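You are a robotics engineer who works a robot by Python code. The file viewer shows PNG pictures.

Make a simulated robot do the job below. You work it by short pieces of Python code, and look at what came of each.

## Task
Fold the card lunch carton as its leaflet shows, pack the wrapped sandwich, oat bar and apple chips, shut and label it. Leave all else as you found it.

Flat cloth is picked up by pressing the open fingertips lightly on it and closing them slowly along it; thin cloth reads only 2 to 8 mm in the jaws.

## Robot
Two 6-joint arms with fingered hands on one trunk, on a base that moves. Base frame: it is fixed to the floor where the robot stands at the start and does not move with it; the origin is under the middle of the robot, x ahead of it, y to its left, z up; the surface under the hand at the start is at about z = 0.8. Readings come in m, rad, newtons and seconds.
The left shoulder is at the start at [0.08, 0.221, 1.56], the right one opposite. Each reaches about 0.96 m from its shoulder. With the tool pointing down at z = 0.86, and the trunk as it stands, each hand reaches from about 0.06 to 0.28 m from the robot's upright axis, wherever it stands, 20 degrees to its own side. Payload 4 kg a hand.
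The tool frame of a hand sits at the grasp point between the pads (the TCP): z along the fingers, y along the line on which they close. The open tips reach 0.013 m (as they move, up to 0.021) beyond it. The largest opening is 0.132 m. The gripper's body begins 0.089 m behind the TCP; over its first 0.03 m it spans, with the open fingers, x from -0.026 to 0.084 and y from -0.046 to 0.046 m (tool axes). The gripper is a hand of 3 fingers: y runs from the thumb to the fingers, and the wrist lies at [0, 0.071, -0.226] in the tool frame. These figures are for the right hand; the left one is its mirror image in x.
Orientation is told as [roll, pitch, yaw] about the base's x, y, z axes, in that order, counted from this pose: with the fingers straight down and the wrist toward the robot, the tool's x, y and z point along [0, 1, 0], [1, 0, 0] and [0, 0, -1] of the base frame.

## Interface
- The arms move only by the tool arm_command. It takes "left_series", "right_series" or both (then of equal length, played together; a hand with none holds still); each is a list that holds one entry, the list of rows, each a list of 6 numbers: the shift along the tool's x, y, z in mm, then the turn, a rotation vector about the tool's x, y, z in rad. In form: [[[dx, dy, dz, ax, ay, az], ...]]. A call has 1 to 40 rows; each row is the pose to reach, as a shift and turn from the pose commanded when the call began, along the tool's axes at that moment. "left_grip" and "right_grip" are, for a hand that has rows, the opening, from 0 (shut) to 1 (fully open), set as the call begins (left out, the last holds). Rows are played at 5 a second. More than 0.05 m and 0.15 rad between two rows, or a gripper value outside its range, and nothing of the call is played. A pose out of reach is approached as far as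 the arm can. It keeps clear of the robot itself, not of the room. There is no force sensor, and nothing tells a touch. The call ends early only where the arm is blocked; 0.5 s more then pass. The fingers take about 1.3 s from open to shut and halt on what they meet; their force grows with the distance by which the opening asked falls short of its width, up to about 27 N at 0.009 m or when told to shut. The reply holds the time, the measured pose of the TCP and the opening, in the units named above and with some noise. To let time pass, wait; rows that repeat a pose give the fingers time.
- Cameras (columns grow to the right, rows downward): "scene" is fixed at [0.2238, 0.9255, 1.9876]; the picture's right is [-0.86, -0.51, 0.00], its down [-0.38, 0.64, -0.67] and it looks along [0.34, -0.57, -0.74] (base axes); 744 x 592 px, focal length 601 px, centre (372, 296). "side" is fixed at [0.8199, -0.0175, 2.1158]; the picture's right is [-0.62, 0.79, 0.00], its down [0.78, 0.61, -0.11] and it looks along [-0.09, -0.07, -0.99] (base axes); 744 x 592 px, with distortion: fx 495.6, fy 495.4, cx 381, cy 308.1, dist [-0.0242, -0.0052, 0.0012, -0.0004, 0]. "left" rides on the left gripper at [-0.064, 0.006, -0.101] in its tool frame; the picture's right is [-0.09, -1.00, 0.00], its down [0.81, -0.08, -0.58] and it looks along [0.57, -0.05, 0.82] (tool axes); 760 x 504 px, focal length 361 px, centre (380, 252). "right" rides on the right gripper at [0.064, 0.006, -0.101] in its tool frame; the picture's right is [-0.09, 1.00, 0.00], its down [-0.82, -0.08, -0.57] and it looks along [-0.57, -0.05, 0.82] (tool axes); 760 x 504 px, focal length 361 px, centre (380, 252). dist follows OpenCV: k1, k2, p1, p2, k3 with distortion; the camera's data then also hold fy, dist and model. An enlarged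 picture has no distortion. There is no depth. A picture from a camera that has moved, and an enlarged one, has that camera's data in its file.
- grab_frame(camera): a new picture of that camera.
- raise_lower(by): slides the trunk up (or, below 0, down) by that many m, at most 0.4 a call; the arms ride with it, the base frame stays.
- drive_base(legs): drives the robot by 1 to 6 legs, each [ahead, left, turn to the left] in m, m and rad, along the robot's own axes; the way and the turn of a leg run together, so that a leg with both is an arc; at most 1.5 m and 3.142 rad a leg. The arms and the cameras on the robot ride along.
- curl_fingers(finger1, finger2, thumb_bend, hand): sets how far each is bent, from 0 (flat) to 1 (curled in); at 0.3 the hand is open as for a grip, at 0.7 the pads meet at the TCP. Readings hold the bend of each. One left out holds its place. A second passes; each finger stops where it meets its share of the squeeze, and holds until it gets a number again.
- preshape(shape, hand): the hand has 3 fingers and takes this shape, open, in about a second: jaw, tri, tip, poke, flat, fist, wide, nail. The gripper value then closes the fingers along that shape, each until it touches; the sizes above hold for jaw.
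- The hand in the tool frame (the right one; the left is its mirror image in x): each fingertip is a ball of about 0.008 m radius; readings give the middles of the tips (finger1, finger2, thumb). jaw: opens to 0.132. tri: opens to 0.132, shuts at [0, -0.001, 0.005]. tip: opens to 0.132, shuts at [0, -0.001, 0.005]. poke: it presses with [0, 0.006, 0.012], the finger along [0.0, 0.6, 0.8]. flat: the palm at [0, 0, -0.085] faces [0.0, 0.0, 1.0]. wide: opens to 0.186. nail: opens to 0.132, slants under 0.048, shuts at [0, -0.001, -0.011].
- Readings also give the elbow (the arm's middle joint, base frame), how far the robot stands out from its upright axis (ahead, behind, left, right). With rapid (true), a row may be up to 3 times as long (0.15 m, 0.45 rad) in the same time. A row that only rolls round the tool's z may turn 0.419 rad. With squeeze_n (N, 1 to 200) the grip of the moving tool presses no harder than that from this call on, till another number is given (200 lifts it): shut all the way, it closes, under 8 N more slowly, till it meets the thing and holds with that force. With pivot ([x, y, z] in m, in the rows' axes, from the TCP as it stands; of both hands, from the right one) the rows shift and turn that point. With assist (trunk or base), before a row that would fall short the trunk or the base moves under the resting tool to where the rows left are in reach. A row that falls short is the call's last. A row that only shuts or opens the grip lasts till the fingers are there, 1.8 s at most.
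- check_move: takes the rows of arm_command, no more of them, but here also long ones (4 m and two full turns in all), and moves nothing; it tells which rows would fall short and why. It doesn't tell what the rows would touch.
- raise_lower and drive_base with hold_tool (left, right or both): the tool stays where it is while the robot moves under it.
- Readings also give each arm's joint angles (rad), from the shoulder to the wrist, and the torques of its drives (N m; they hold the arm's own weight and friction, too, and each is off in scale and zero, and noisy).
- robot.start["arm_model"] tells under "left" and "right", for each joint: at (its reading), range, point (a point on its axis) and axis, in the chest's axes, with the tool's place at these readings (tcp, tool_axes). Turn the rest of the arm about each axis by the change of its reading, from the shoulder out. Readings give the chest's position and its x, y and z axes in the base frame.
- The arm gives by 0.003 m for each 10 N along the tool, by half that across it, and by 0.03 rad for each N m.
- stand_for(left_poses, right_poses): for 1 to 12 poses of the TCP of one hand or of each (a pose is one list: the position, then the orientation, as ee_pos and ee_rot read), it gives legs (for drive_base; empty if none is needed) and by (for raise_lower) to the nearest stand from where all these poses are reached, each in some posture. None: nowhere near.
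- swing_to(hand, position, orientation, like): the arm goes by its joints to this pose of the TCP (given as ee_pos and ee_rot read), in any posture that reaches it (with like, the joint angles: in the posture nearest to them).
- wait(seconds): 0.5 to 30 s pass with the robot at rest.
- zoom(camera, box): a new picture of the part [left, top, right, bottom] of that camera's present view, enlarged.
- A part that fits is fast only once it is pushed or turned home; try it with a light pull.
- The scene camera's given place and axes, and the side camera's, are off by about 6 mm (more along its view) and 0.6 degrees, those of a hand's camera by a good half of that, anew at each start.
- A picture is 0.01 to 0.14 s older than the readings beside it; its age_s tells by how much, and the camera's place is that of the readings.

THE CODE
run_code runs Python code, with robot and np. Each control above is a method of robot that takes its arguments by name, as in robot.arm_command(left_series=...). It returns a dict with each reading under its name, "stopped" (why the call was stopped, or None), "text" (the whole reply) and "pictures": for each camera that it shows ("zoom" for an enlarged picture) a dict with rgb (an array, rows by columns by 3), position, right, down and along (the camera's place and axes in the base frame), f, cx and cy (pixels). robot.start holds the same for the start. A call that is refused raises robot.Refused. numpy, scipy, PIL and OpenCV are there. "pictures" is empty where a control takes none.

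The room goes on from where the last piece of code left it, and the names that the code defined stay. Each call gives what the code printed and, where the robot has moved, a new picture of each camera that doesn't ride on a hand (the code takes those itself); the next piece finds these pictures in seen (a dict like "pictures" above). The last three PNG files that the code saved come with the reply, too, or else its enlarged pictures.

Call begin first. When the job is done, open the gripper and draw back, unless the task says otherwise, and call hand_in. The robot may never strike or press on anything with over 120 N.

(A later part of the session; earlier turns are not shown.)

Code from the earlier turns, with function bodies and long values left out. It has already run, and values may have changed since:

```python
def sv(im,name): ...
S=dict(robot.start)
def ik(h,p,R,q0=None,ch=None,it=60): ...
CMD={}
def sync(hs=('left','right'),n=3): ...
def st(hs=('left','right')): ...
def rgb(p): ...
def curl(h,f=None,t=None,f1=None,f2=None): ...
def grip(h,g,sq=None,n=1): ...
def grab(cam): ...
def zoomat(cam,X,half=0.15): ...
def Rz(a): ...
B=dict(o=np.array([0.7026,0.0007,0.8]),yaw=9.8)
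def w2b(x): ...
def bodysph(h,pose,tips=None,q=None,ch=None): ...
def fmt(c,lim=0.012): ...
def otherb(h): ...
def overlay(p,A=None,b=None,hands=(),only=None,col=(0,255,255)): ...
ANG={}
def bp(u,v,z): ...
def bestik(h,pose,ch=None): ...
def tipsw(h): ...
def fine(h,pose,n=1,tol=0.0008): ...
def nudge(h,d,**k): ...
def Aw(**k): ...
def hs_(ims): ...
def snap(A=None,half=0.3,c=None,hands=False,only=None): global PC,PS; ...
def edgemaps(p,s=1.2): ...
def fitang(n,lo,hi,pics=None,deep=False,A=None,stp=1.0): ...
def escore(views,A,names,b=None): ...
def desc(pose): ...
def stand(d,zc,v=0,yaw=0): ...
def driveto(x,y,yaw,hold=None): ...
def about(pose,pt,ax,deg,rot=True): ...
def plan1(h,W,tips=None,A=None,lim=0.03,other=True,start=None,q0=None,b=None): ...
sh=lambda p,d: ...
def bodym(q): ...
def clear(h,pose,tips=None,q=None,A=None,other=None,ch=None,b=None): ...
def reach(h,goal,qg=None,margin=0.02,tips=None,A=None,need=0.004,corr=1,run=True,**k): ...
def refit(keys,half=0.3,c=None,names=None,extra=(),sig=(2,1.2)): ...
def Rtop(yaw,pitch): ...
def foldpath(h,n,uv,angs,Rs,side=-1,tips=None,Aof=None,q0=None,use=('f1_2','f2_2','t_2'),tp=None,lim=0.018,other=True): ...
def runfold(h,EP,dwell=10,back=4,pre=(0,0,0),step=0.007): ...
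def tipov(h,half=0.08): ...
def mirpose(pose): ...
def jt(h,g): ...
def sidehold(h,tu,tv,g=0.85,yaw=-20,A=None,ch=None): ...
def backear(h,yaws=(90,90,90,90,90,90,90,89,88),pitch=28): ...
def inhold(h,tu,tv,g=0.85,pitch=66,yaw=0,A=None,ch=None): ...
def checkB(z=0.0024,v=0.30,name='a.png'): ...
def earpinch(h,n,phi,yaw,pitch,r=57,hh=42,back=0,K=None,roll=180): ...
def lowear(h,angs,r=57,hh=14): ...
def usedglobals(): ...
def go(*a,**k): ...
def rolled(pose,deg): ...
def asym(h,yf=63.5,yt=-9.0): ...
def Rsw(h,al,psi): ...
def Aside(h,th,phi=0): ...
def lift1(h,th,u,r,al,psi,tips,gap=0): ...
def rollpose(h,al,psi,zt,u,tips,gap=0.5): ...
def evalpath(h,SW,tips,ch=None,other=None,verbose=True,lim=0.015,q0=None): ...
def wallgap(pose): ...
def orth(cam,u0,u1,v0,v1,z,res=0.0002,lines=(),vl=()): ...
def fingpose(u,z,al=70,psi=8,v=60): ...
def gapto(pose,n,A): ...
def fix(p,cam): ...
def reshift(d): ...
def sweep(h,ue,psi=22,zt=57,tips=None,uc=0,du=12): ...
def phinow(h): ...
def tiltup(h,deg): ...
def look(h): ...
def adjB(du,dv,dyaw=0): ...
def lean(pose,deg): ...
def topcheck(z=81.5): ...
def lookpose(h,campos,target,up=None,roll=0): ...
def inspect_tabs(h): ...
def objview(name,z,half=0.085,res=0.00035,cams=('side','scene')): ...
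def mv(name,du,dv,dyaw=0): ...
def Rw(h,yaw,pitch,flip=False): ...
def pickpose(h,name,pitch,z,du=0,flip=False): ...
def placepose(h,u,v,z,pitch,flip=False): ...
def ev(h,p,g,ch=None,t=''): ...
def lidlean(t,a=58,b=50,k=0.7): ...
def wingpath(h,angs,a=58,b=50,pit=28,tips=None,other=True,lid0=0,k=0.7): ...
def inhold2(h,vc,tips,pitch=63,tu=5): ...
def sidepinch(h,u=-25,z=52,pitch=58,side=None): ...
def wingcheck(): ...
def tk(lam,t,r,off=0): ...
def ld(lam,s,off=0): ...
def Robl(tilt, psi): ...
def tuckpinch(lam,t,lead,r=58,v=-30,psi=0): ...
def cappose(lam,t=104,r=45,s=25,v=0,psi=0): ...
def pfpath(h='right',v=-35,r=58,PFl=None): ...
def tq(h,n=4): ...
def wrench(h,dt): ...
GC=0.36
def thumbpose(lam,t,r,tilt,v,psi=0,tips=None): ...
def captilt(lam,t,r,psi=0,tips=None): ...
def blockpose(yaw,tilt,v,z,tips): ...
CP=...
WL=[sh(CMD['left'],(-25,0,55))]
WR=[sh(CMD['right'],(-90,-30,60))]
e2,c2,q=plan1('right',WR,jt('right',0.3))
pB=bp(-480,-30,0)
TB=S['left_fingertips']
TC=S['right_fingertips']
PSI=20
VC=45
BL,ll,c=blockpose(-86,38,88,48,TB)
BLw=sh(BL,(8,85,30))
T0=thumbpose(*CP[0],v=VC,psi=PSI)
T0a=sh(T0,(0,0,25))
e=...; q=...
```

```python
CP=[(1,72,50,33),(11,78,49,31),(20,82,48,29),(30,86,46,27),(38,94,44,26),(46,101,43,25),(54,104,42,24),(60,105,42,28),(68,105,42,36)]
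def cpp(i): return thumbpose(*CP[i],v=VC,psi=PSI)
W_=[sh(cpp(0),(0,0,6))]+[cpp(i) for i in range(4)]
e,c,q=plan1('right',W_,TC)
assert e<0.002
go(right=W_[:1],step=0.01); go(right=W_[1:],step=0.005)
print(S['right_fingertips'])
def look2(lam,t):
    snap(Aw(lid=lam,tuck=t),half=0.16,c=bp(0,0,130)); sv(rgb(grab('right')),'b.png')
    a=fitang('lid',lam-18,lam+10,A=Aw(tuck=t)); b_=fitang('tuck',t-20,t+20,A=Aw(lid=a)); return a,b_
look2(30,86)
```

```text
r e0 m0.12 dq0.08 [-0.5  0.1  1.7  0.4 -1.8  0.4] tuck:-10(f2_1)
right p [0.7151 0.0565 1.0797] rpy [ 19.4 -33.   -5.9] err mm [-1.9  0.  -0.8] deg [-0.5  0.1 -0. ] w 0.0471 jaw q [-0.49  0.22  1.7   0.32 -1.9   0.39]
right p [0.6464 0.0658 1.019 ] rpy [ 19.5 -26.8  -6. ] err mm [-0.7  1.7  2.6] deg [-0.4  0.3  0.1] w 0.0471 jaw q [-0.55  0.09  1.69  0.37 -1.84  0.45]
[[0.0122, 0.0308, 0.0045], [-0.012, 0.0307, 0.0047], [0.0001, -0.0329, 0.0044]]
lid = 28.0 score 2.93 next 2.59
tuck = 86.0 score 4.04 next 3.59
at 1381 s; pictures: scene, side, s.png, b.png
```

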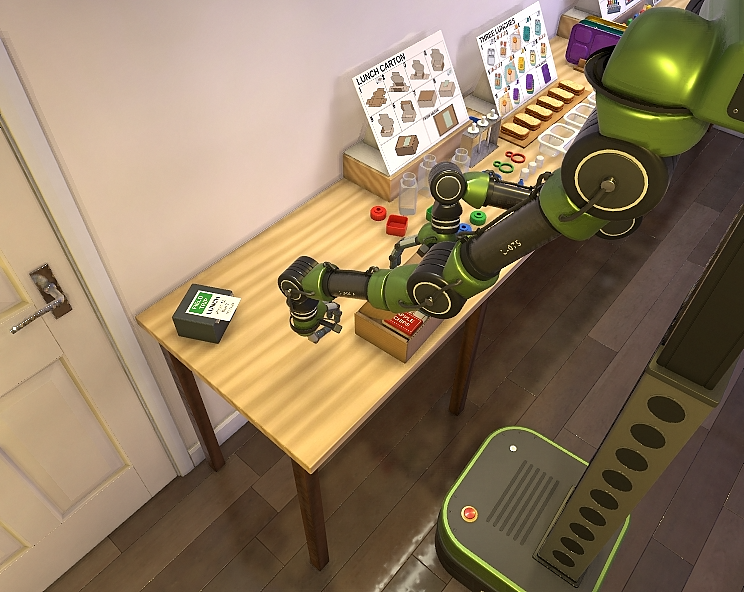

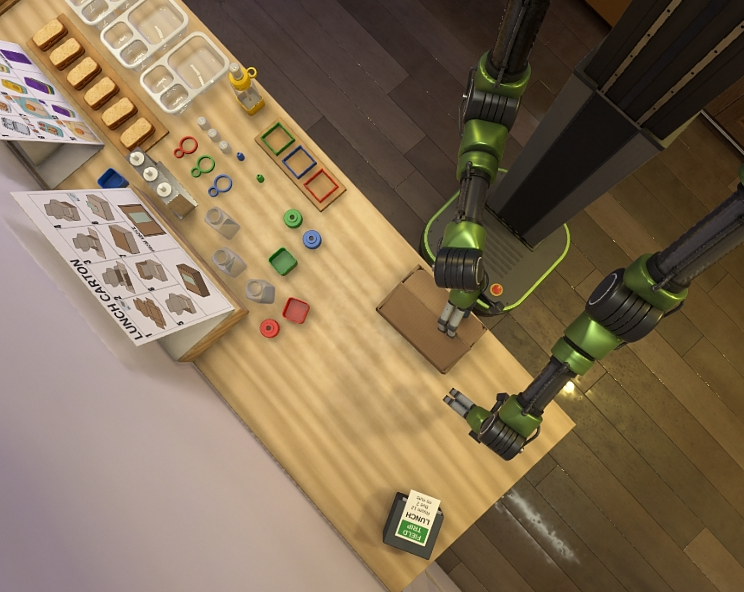

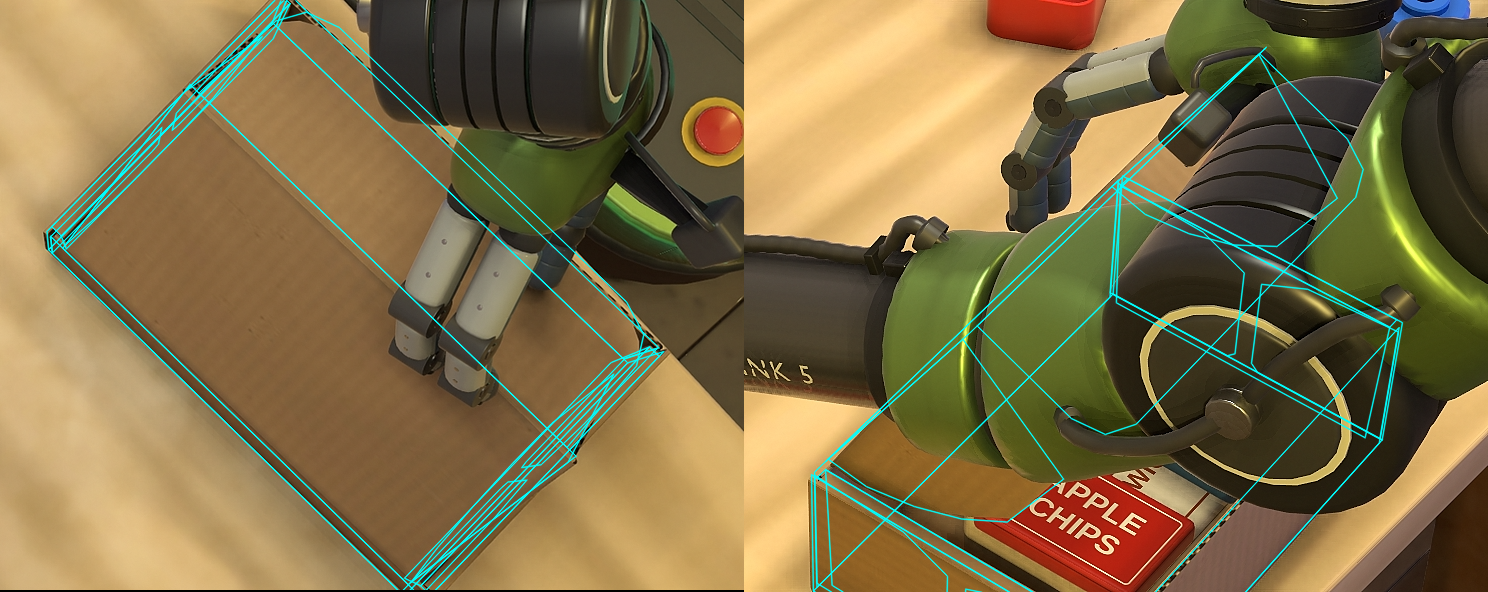

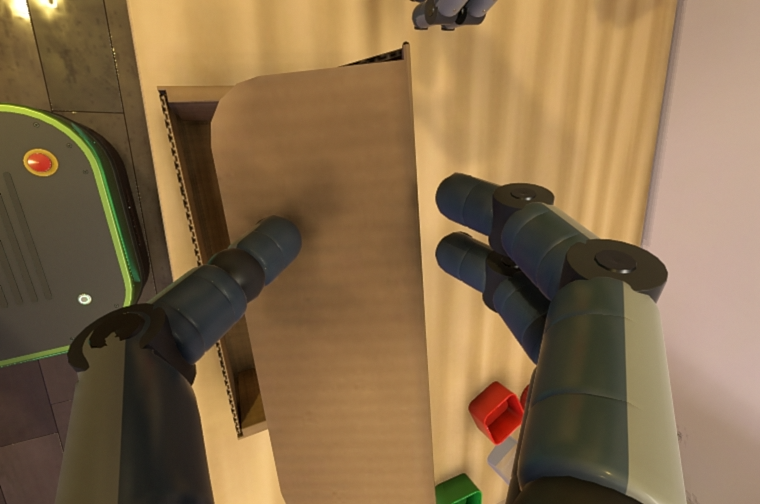

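```python
ANG.update(lid=28,tuck=87)
W_=[sh(BL,(6,40,5)),sh(BL,(6,0,0)),sh(BL,(0.5,0,0))]
e,c,q=plan1('left',W_,TB,lim=0.03)
assert e<0.002 and c>-0.001
go(left=W_[:2],step=0.012); fine('left',W_[1]); go(left=W_[2],step=0.003)
def look3(lam,t,fit=True):
    global PS,PC,PR,PLc
    A=Aw(lid=lam,tuck=t); PS=zoomat('side',bp(0,0,110),0.17); PC=zoomat('scene',bp(0,40,100),0.15); PR=grab('right'); PLc=grab('left')
    only=['lid','tuck','F','K','wL','wR','pL','pR']
    sv(hs_([overlay(PS,A,only=only),overlay(PC,A,only=only)]),'s.png'); sv(hs_([overlay(PR,A,only=only),overlay(PLc,A,only=only)]),'b.png')
    if fit:
        a=fitang('lid',lam-12,lam+8,pics=[PS,PR],A=A); b_=fitang('tuck',t-15,t+15,pics=[PS,PR],A=Aw(lid=a)); return a,b_
look3(28,87)
```

```text
l e0 m0.41 dq0.08 [-0.   0.5  0.5 -0.  -1.1 -1.5] K:0(f1_1) lid:0(f1_1) eKL:6(f1_2) SL:6(f1_2) wL:7(f1_1) pL:10(f1_2) iL:10(f1_1) table:28(t_2)
left p [0.772  0.1026 0.8498] rpy [  0.  -37.7 -92.1] err mm [0.9 0.6 0.6] deg [ 0.3 -0.   0.1] w 0.0125 jaw q [-0.04  0.53  0.52 -0.04 -1.06 -1.45]
left p [0.7707 0.0999 0.8488] rpy [  0.2 -38.2 -92.8] err mm [-0.4 -2.1 -0.4] deg [-0.2 -0.2 -0.4] w 0.0125 jaw q [-0.04  0.53  0.53 -0.04 -1.05 -1.46]
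left p [0.7654 0.1015 0.8482] rpy [  0.3 -38.2 -92.8] err mm [-0.2 -1.1 -1. ] deg [-0.2 -0.2 -0.4] w 0.0125 jaw q [-0.04  0.49  0.59 -0.04 -1.08 -1.46]
lid = 28.0 score 5.09 next 2.40
tuck = 86.0 score 7.21 next 5.18
at 1385 s; pictures: scene, side, s.png, b.png
```

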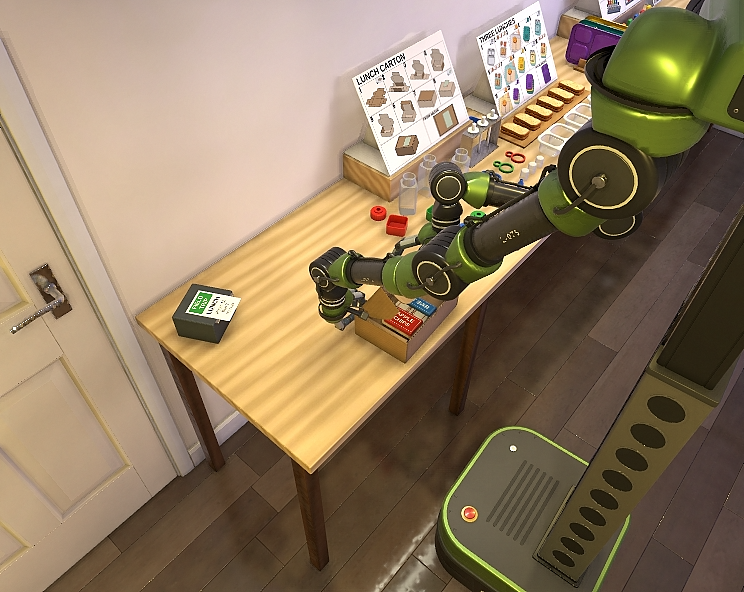

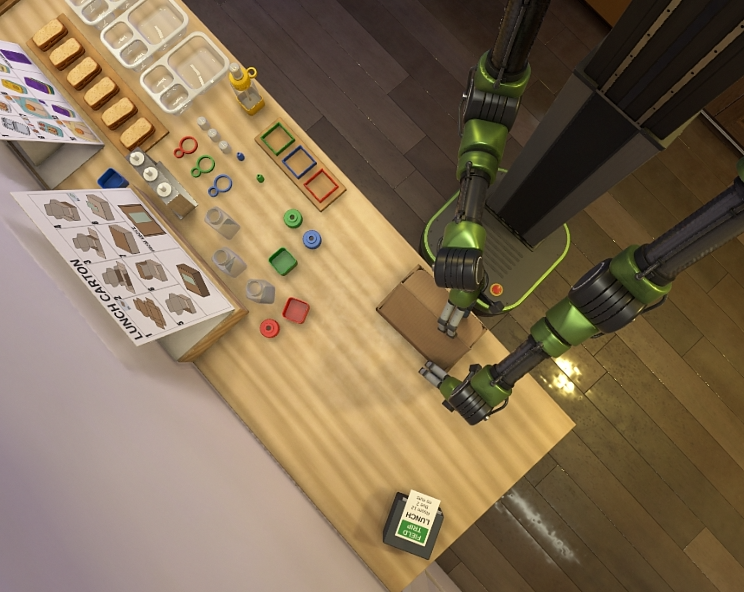

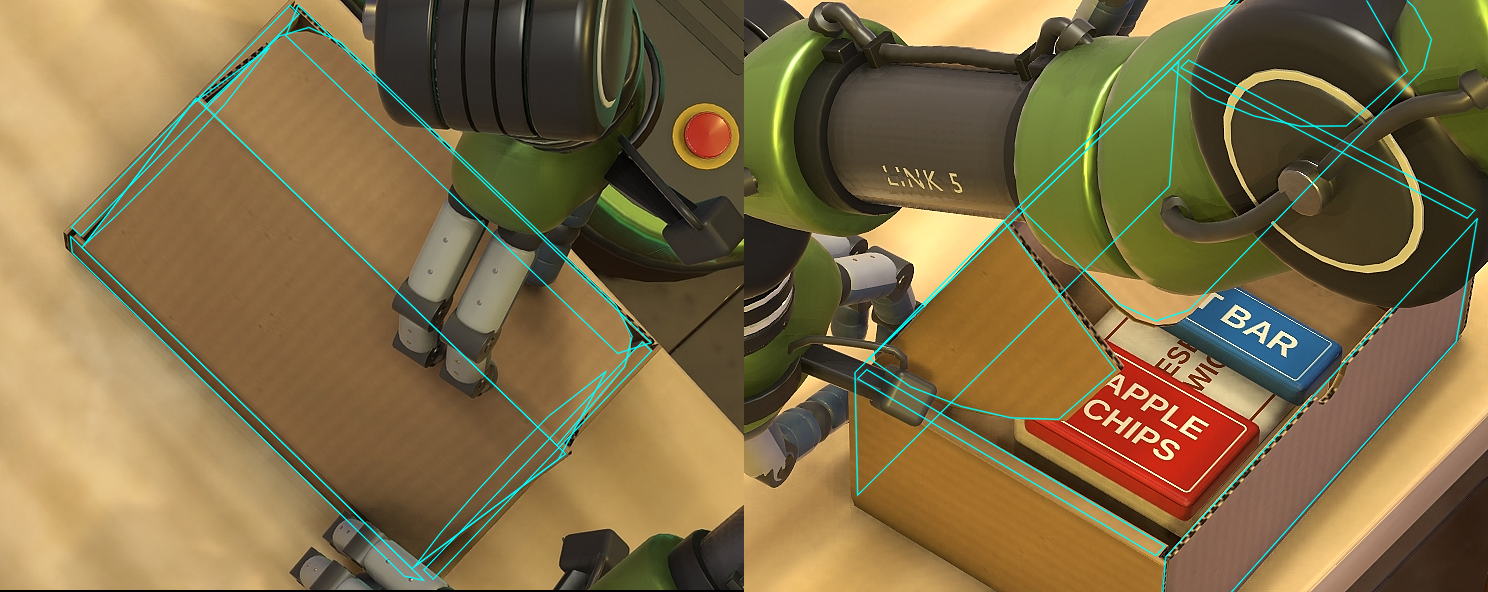

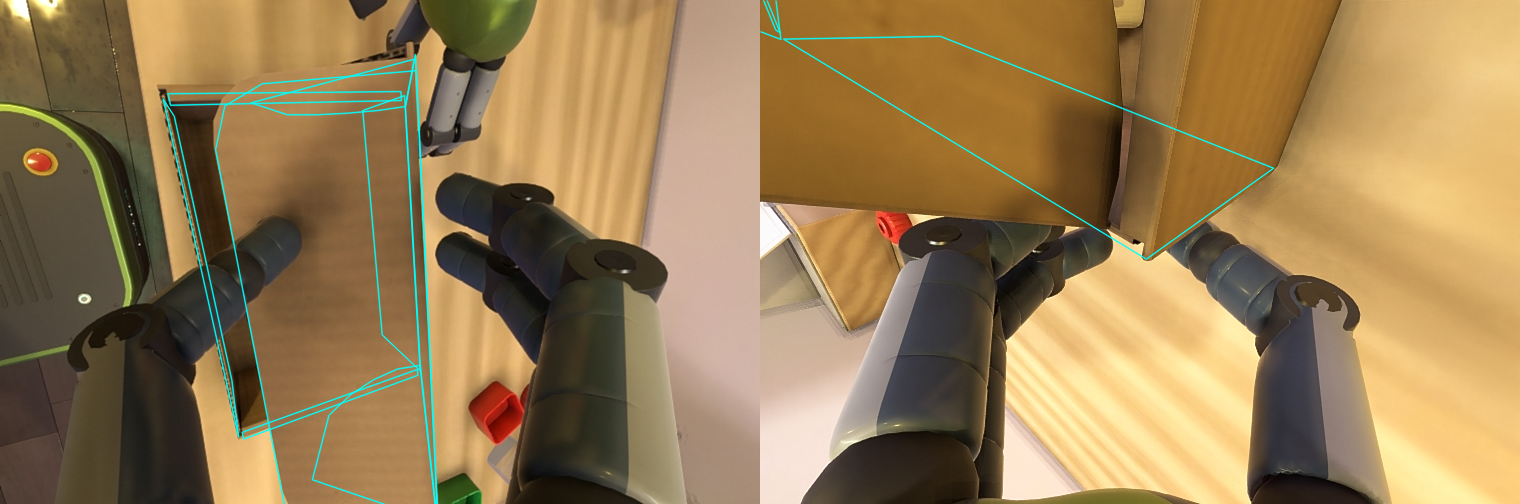

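```python
go(right=[cpp(4),cpp(5),cpp(6)],step=0.004)
print(S['right_fingertips'],S['left_fingertips']); st(['left'])
look3(52,103)
```

```text
right p [0.6213 0.0659 0.9499] rpy [ 19.4 -23.8  -6.1] err mm [-1.8 -0.8  0.2] deg [-0.5  0.3 -0.1] w 0.0486 jaw q [-0.56  0.06  1.53  0.39 -1.7   0.41]
[[0.0122, 0.0308, 0.0045], [-0.0118, 0.0326, 0.0049], [-0.0003, -0.0339, 0.0047]] [[-0.0116, 0.0149, 0.0049], [0.013, 0.0145, 0.0062], [0.0001, -0.016, 0.0038]]
left p [0.7653 0.1014 0.8484] rpy [  0.2 -38.2 -92.8] err mm [-0.3 -1.2 -0.8] deg [-0.2 -0.2 -0.4] w 0.0125 jaw q [-0.04  0.5   0.58 -0.04 -1.08 -1.46]
lid = 53.0 score 8.93 next 5.29
tuck = 98.0 score 4.58 next 2.80
at 1389 s; pictures: scene, side, s.png, b.png
```

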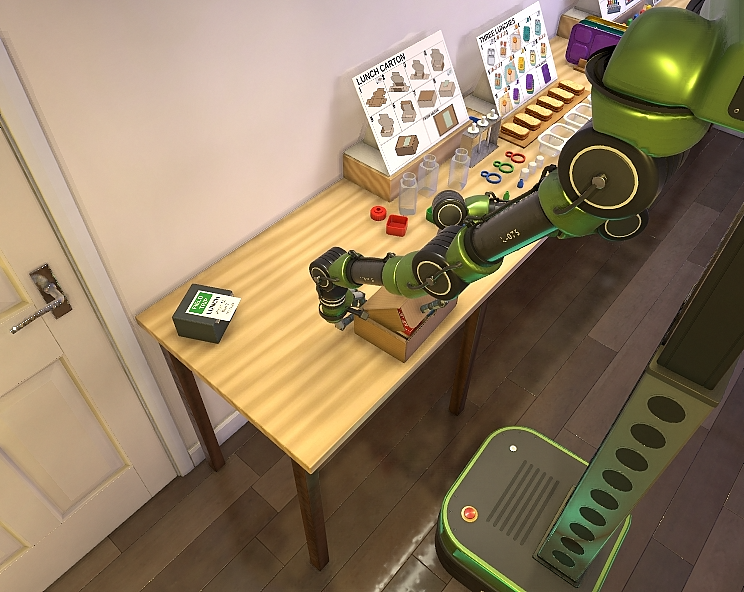

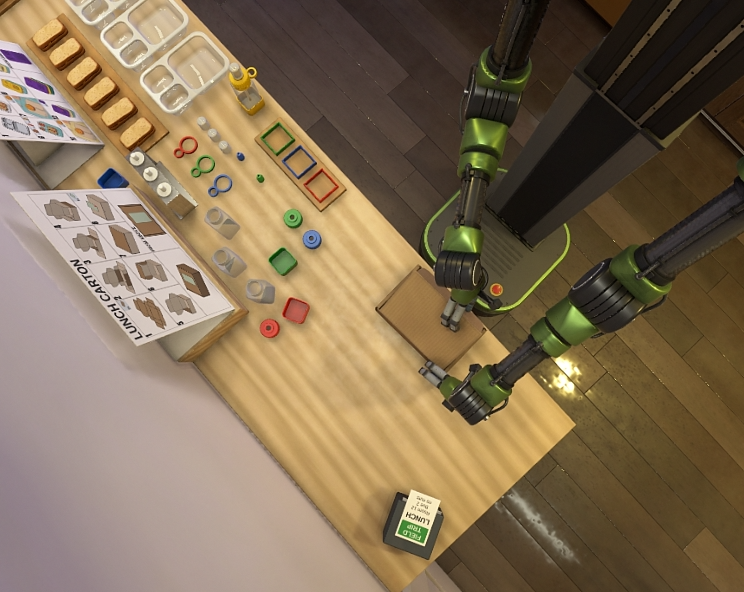

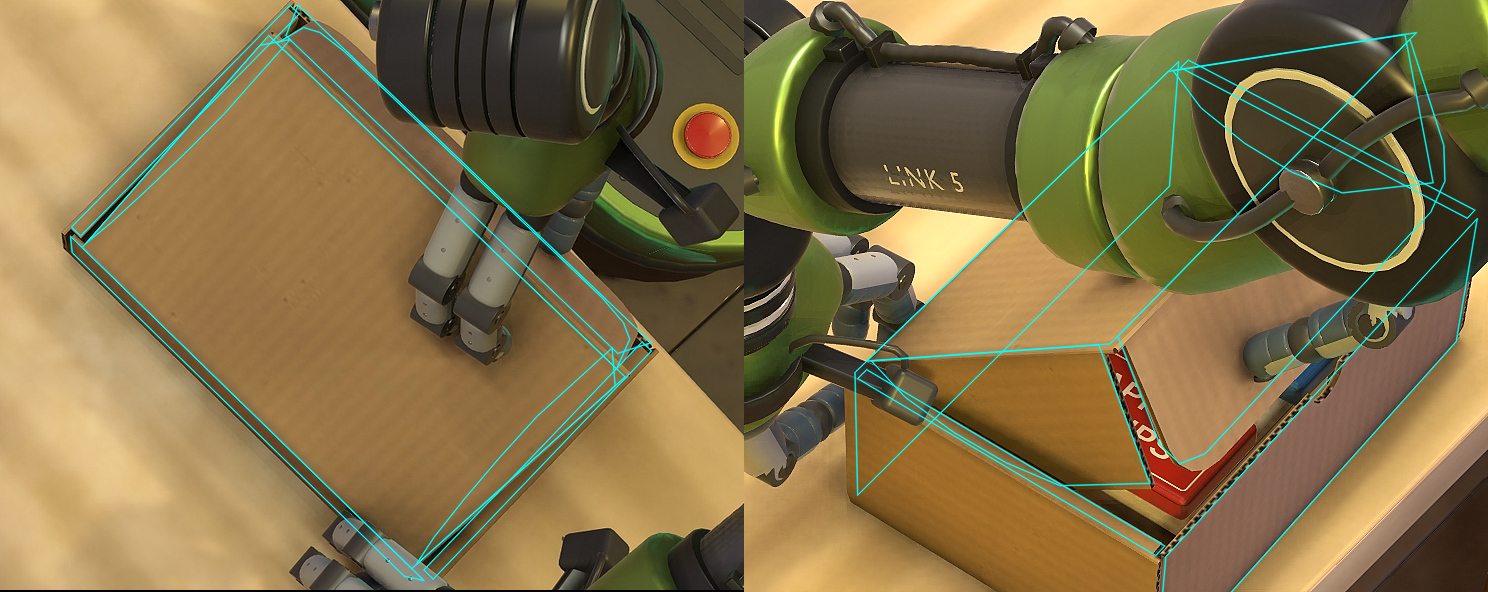

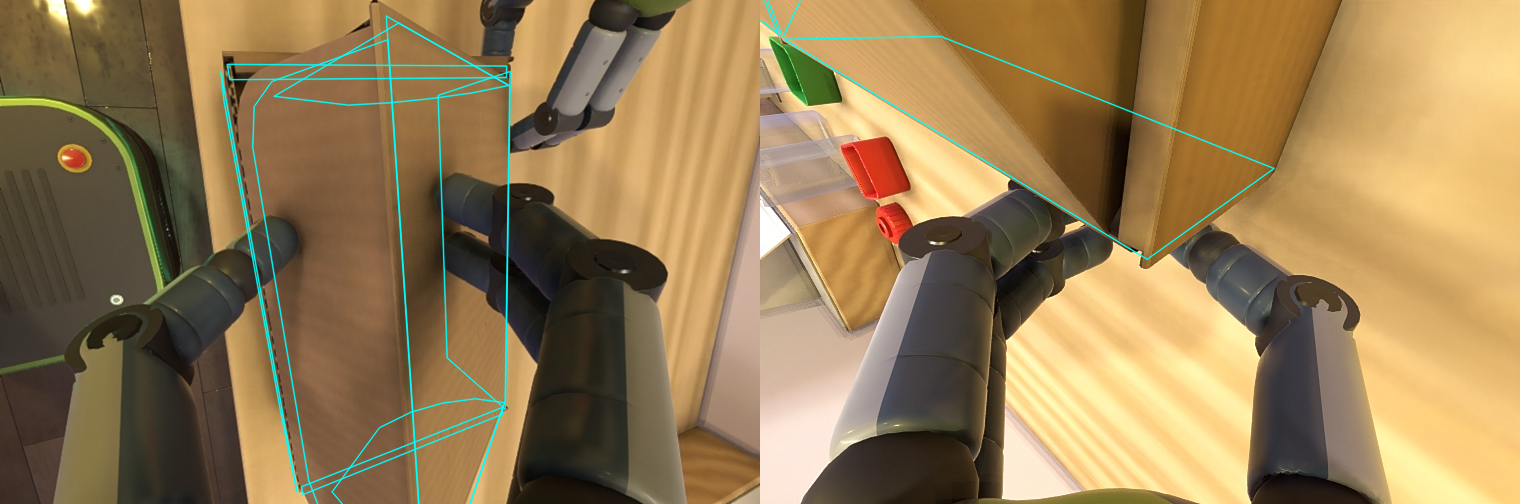

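```python
def jointfit(lam,t,pics,pan=('lid','tuck','F','pL','pR','SL','wL'),n=3):
    views=[(p,edgemaps(p)) for p in pics]; b0=dict(o=B['o'].copy(),yaw=B['yaw']); x=np.array([0,0,0,lam,t],float)
    def f(x):
        B['o']=b0['o']+Rz(b0['yaw'])@np.array([x[0],x[1],0])/1000; B['yaw']=b0['yaw']+x[2]
        return escore(views,Aw(lid=x[3],tuck=x[4]),list(pan))
    try:
        for it in range(n):
            for i,(w,s_) in enumerate(((3,0.5),(3,0.5),(1.2,0.2),(3,0.5),(6,0.5))):
                c=np.arange(-w,w+1e-6,s_); sc=[f(x+np.eye(5)[i]*d) for d in c]; x[i]+=c[int(np.argmax(sc))]
        r=f(x)
    finally: B['o']=b0['o']; B['yaw']=b0['yaw']
    return np.round(x,2),round(r,2)
print(jointfit(54,99,[PS,PC,PR])); print(jointfit(54,99,[PS,PC])); print(jointfit(54,99,[PR]))
ims=[orth('side',-110,95,-135,135,81.5,0.00036,lines=(-77,77),vl=(-118.8,-110.2,110.2,118.8)),rgb(zoomat('scene',bp(-70,90,90),0.06))]
sv(hs_(ims),'a.png')
```

```text
(array([ 0. , -1. , -0.2, 53.5, 98.5]), np.float64(24.76))
(array([ 0. , -1. , -0.2, 54. , 98.5]), np.float64(20.3))
(array([ 1. ,  4.5, -0.2, 53.5, 99. ]), np.float64(7.63))
at 1389 s; pictures: a.png
```

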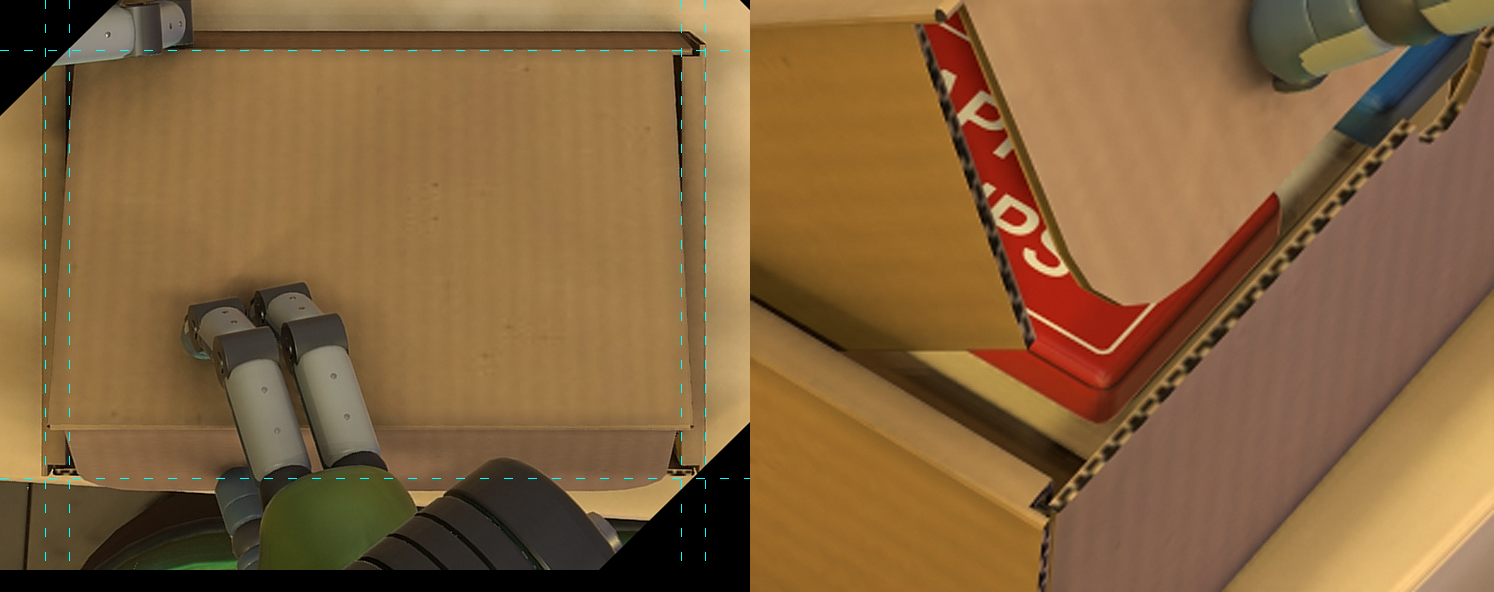

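```python
adjB(1.5,1.5,0)
TC=S['right_fingertips']
def capp(lam,t,r=42):
    tl,s_,off=captilt(lam,t,r,PSI); return thumbpose(lam,t,r,tl,VC-1.5,PSI)
print(desc(CMD['right']),desc(capp(54,104)),desc(capp(54,108.5)))
go(right=[capp(54,108.5),capp(58,108.5)],step=0.003)
print(S['right_fingertips']); st(['left'])
look3(58,105,fit=False); print(jointfit(58,105,[PS,PC]),jointfit(58,105,[PR]))
ims=[orth('side',-110,95,-135,135,81.5,0.00036,lines=(-77,77),vl=(-118.8,-110.2,110.2,118.8)),rgb(zoomat('scene',bp(-70,90,90),0.06))]
sv(hs_(ims),'a.png')
```

```text
p[-41  42 150] z[ 0.38  0.34 -0.86] y[0.91 0.   0.41] p[-37  42 148] z[ 0.31  0.34 -0.89] y[ 0.95 -0.    0.33] p[-34  42 146] z[ 0.3   0.34 -0.89] y[ 0.95 -0.    0.32]
right p [0.6237 0.066  0.9391] rpy [ 19.4 -22.4  -5.7] err mm [-1.7 -0.7  1.1] deg [-0.5  0.4  0.3] w 0.0481 jaw q [-0.56  0.08  1.48  0.4  -1.7   0.39]
[[0.0123, 0.0295, 0.0051], [-0.0122, 0.0321, 0.0052], [-0.0003, -0.0339, 0.0047]]
left p [0.7655 0.1013 0.8484] rpy [  0.2 -38.2 -92.8] err mm [-0.1 -1.3 -0.8] deg [-0.2 -0.2 -0.4] w 0.013 jaw q [-0.04  0.5   0.58 -0.04 -1.08 -1.46]
(array([ -1.,  -3.,  -0.,  59., 104.]), np.float64(21.17)) (array([ -2. ,   3. ,   0.2,  58. , 104.5]), np.float64(7.38))
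at 1391 s; pictures: scene, side, s.png, b.png, a.png
```

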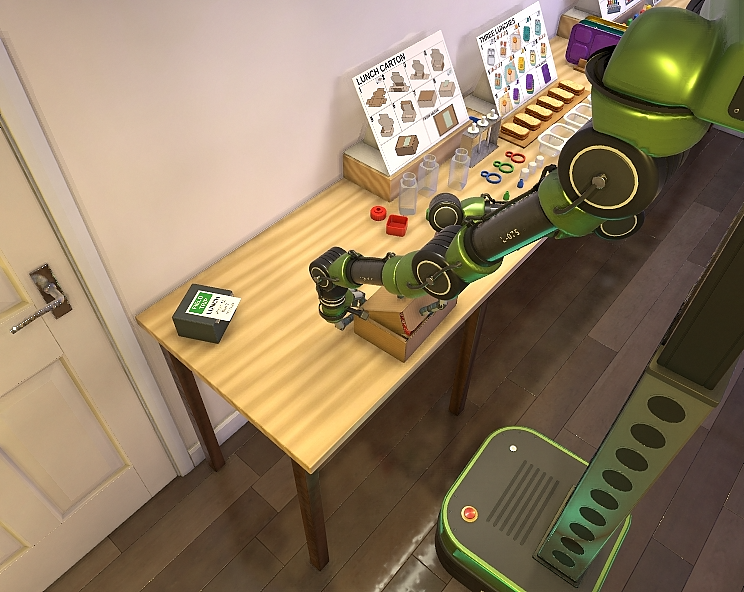

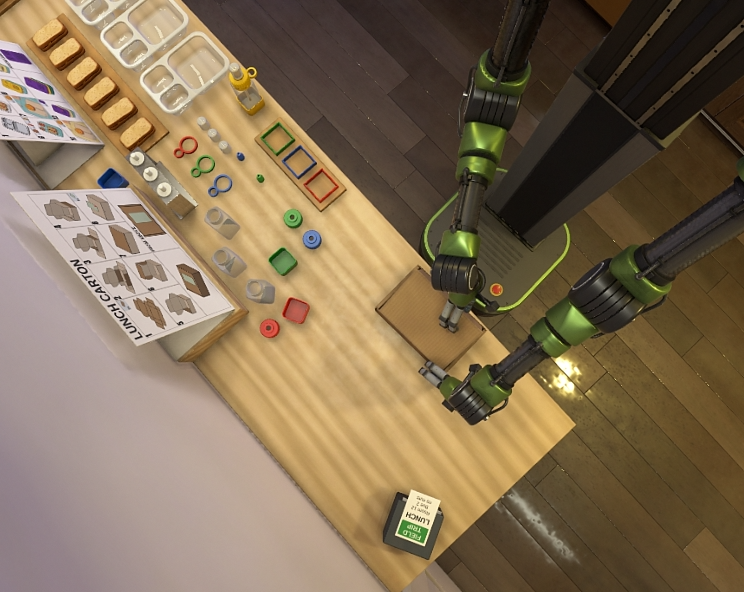

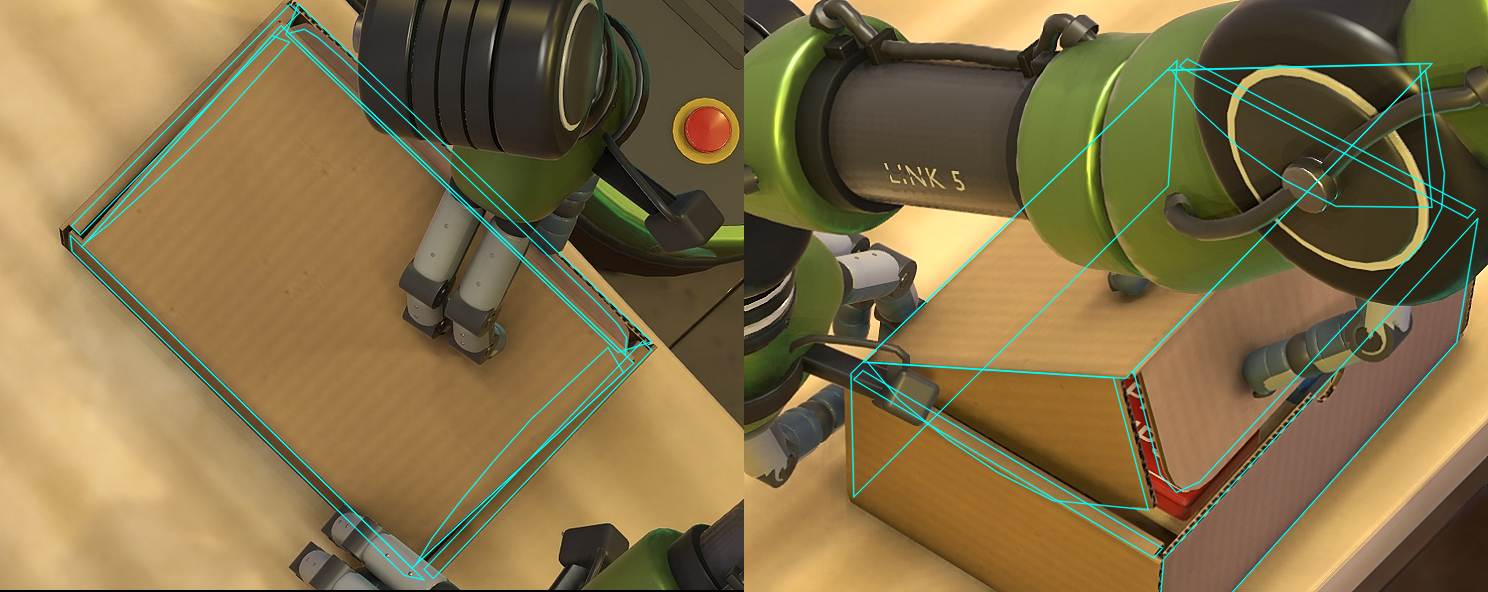

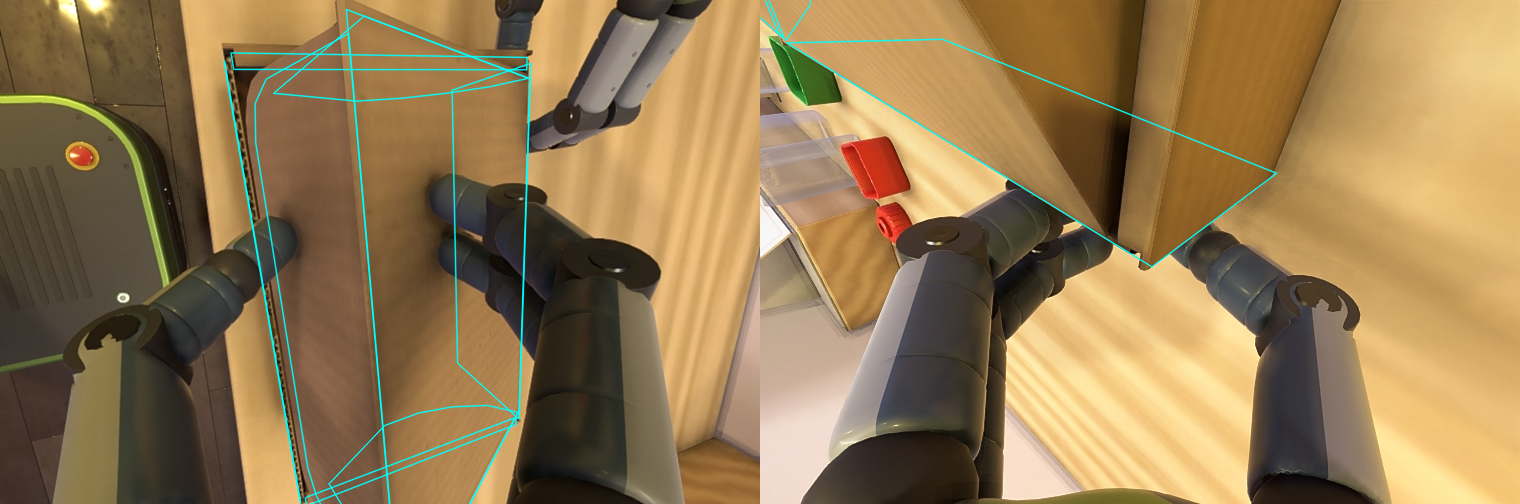

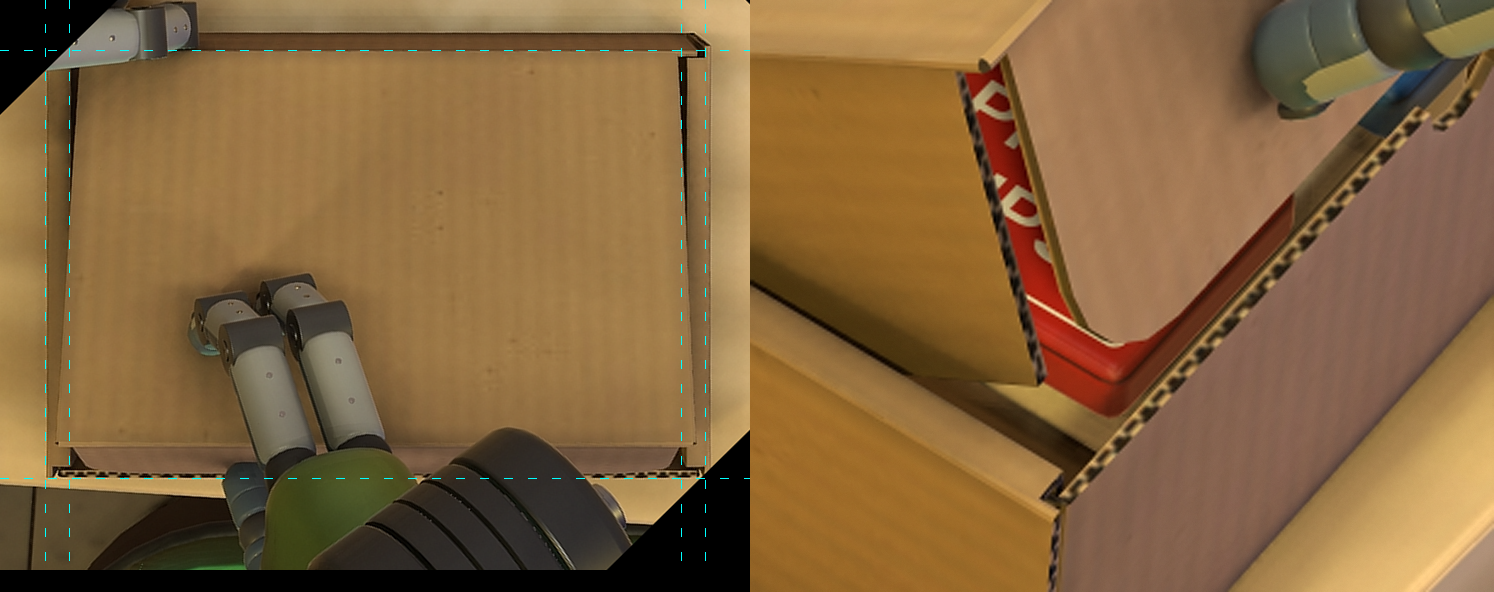

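```python
go(right=[capp(59,109.3),capp(62,109.3),capp(66,108.5)],step=0.003)
print(S['right_fingertips']); st(['left'])
look3(66,104,fit=False); print(jointfit(66,104,[PS,PC]))
ims=[orth('side',-110,95,-135,135,81.5,0.00036,lines=(-77,77),vl=(-118.8,-110.2,110.2,118.8)),rgb(zoomat('scene',bp(-70,90,90),0.06))]
sv(hs_(ims),'a.png')
```

```text
right p [0.6157 0.0676 0.9222] rpy [ 19.7 -30.8  -5.8] err mm [-2.8  0.1  0.9] deg [-0.3  0.   0.3] w 0.0464 jaw q [-0.61 -0.    1.51  0.32 -1.51  0.38]
[[0.0123, 0.0295, 0.0051], [-0.0122, 0.0333, 0.0049], [0.0003, -0.032, 0.004]]
left p [0.7655 0.1015 0.8483] rpy [  0.2 -38.2 -92.8] err mm [-0.1 -1.1 -0.9] deg [-0.2 -0.2 -0.4] w 0.013 jaw q [-0.04  0.5   0.58 -0.04 -1.08 -1.46]
(array([ -0.5,  -3. ,   0.2,  60.5, 103.5]), np.float64(21.55))
at 1393 s; pictures: scene, side, s.png, b.png, a.png
```

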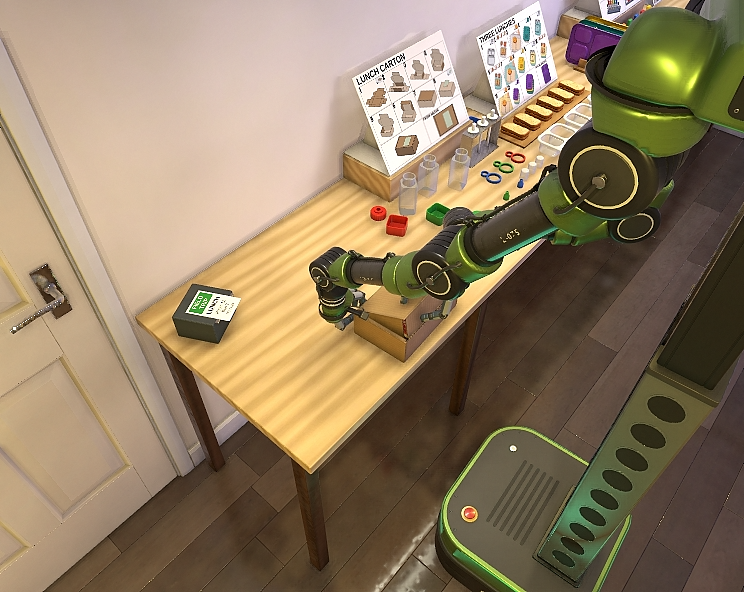

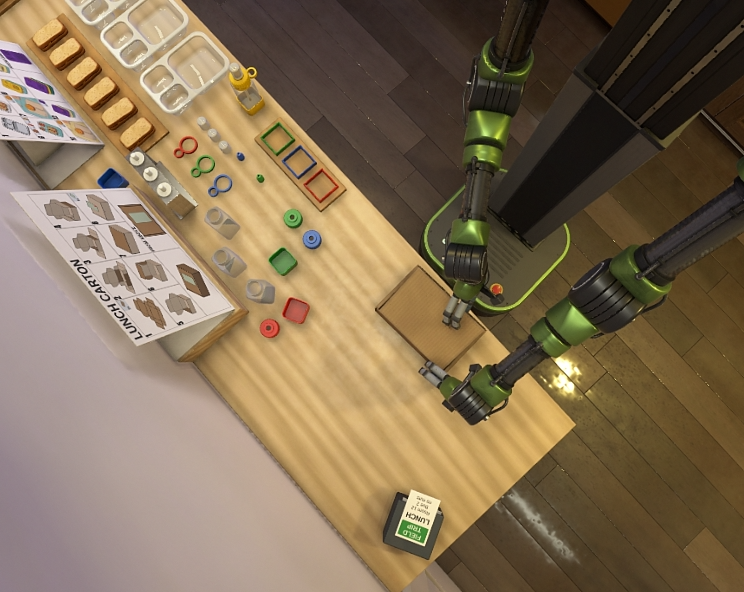

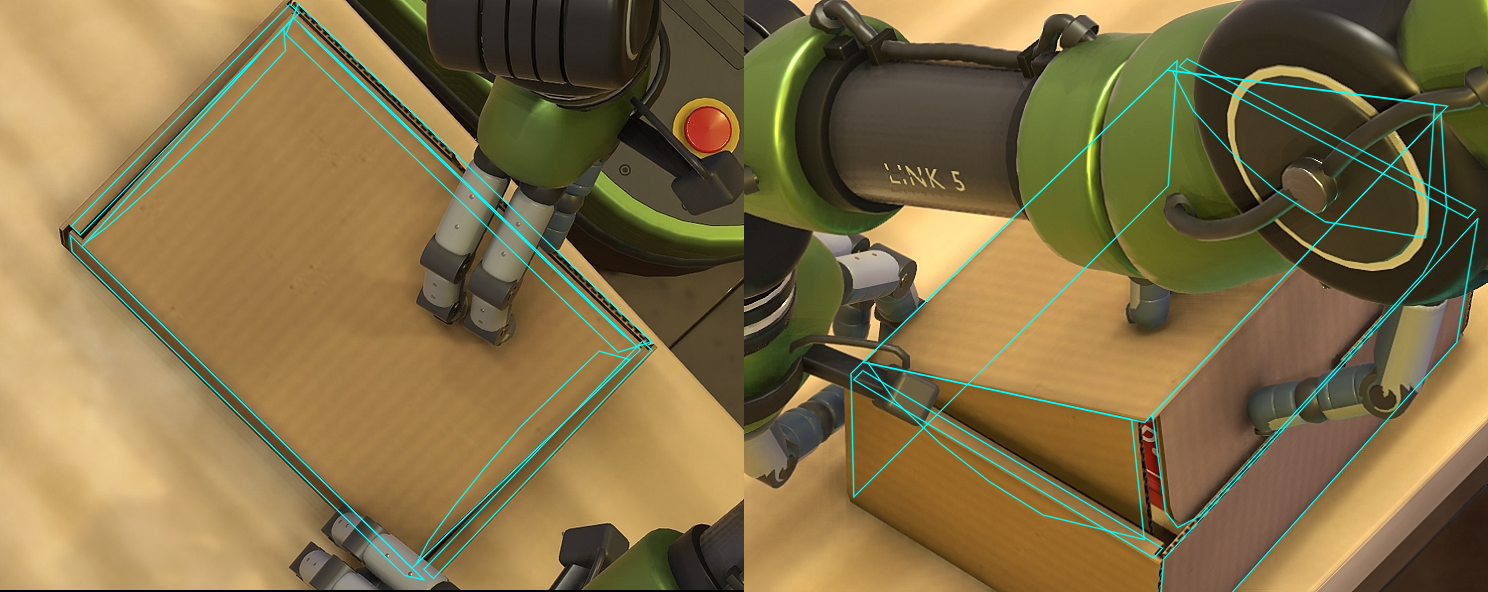

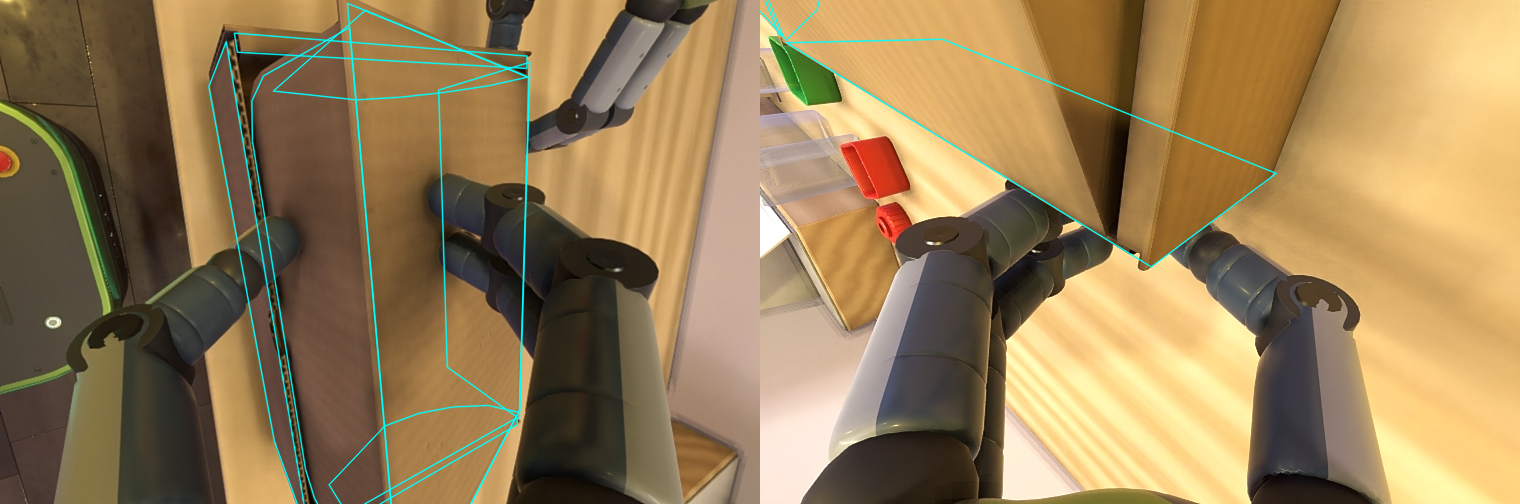

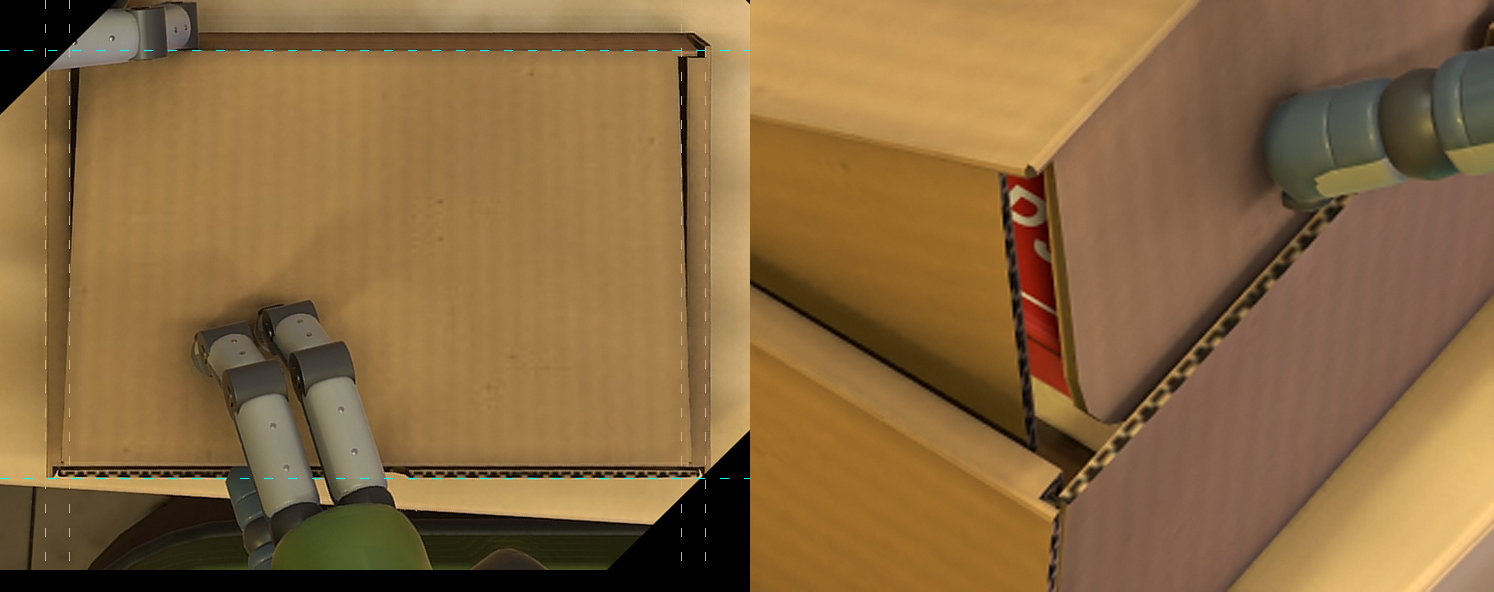

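```python
vax=Rz(B['yaw'])@np.array([0,1.,0])
p_,R_=CMD['right']; f2=p_+R_@np.array(S['right_fingertips'][1]); print(np.round(w2b(f2)*1000,1))
W_=[about(CMD['right'],f2,vax,a) for a in(4,8,12)]; print([desc(w) for w in W_])
print(np.round(w2b(W_[-1][0]+W_[-1][1]@np.array(S['right_fingertips'][2]))*1000,1))
e,c,q=plan1('right',W_,None,Aw(lid=66,tuck=102))
assert e<0.002 and w2b(W_[-1][0]+W_[-1][1]@np.array(S['right_fingertips'][2]))[2]>w2b(tipsw('right')[2])[2]
go(right=W_,step=0.003,ang=0.03)
curl('right',t=0.33)
look3(66,102,fit=False)
```

```text
[-12.4  32.4 130.8]
['p[-46  42 124] z[ 0.42  0.34 -0.84] y[ 0.89 -0.    0.45]', 'p[-47  42 126] z[ 0.36  0.34 -0.87] y[ 0.92 -0.    0.39]', 'p[-47  42 128] z[ 0.3   0.34 -0.89] y[ 0.95 -0.    0.32]']
[-75.9  43.8 114.6]
r e0 m0.30 dq0.07 [-0.5  0.1  1.4  0.4 -1.7  0.4] tuck:-4(t_2) lid:-0(f2_2) F:16(t_2)
right p [0.6156 0.0666 0.9291] rpy [ 19.7 -18.9  -6.1] err mm [-1.7 -1.   0.7] deg [-0.3 -0.1  0. ] w 0.0467 jaw q [-0.55  0.09  1.43  0.43 -1.71  0.39]
right curl [[0.0129, 0.033, 0.0058], [-0.0122, 0.0333, 0.0049], [0.0003, -0.0692, 0.0038]] [0.56, 0.55, 0.34] 0.087 None
at 1396 s; pictures: scene, side, s.png, b.png
```

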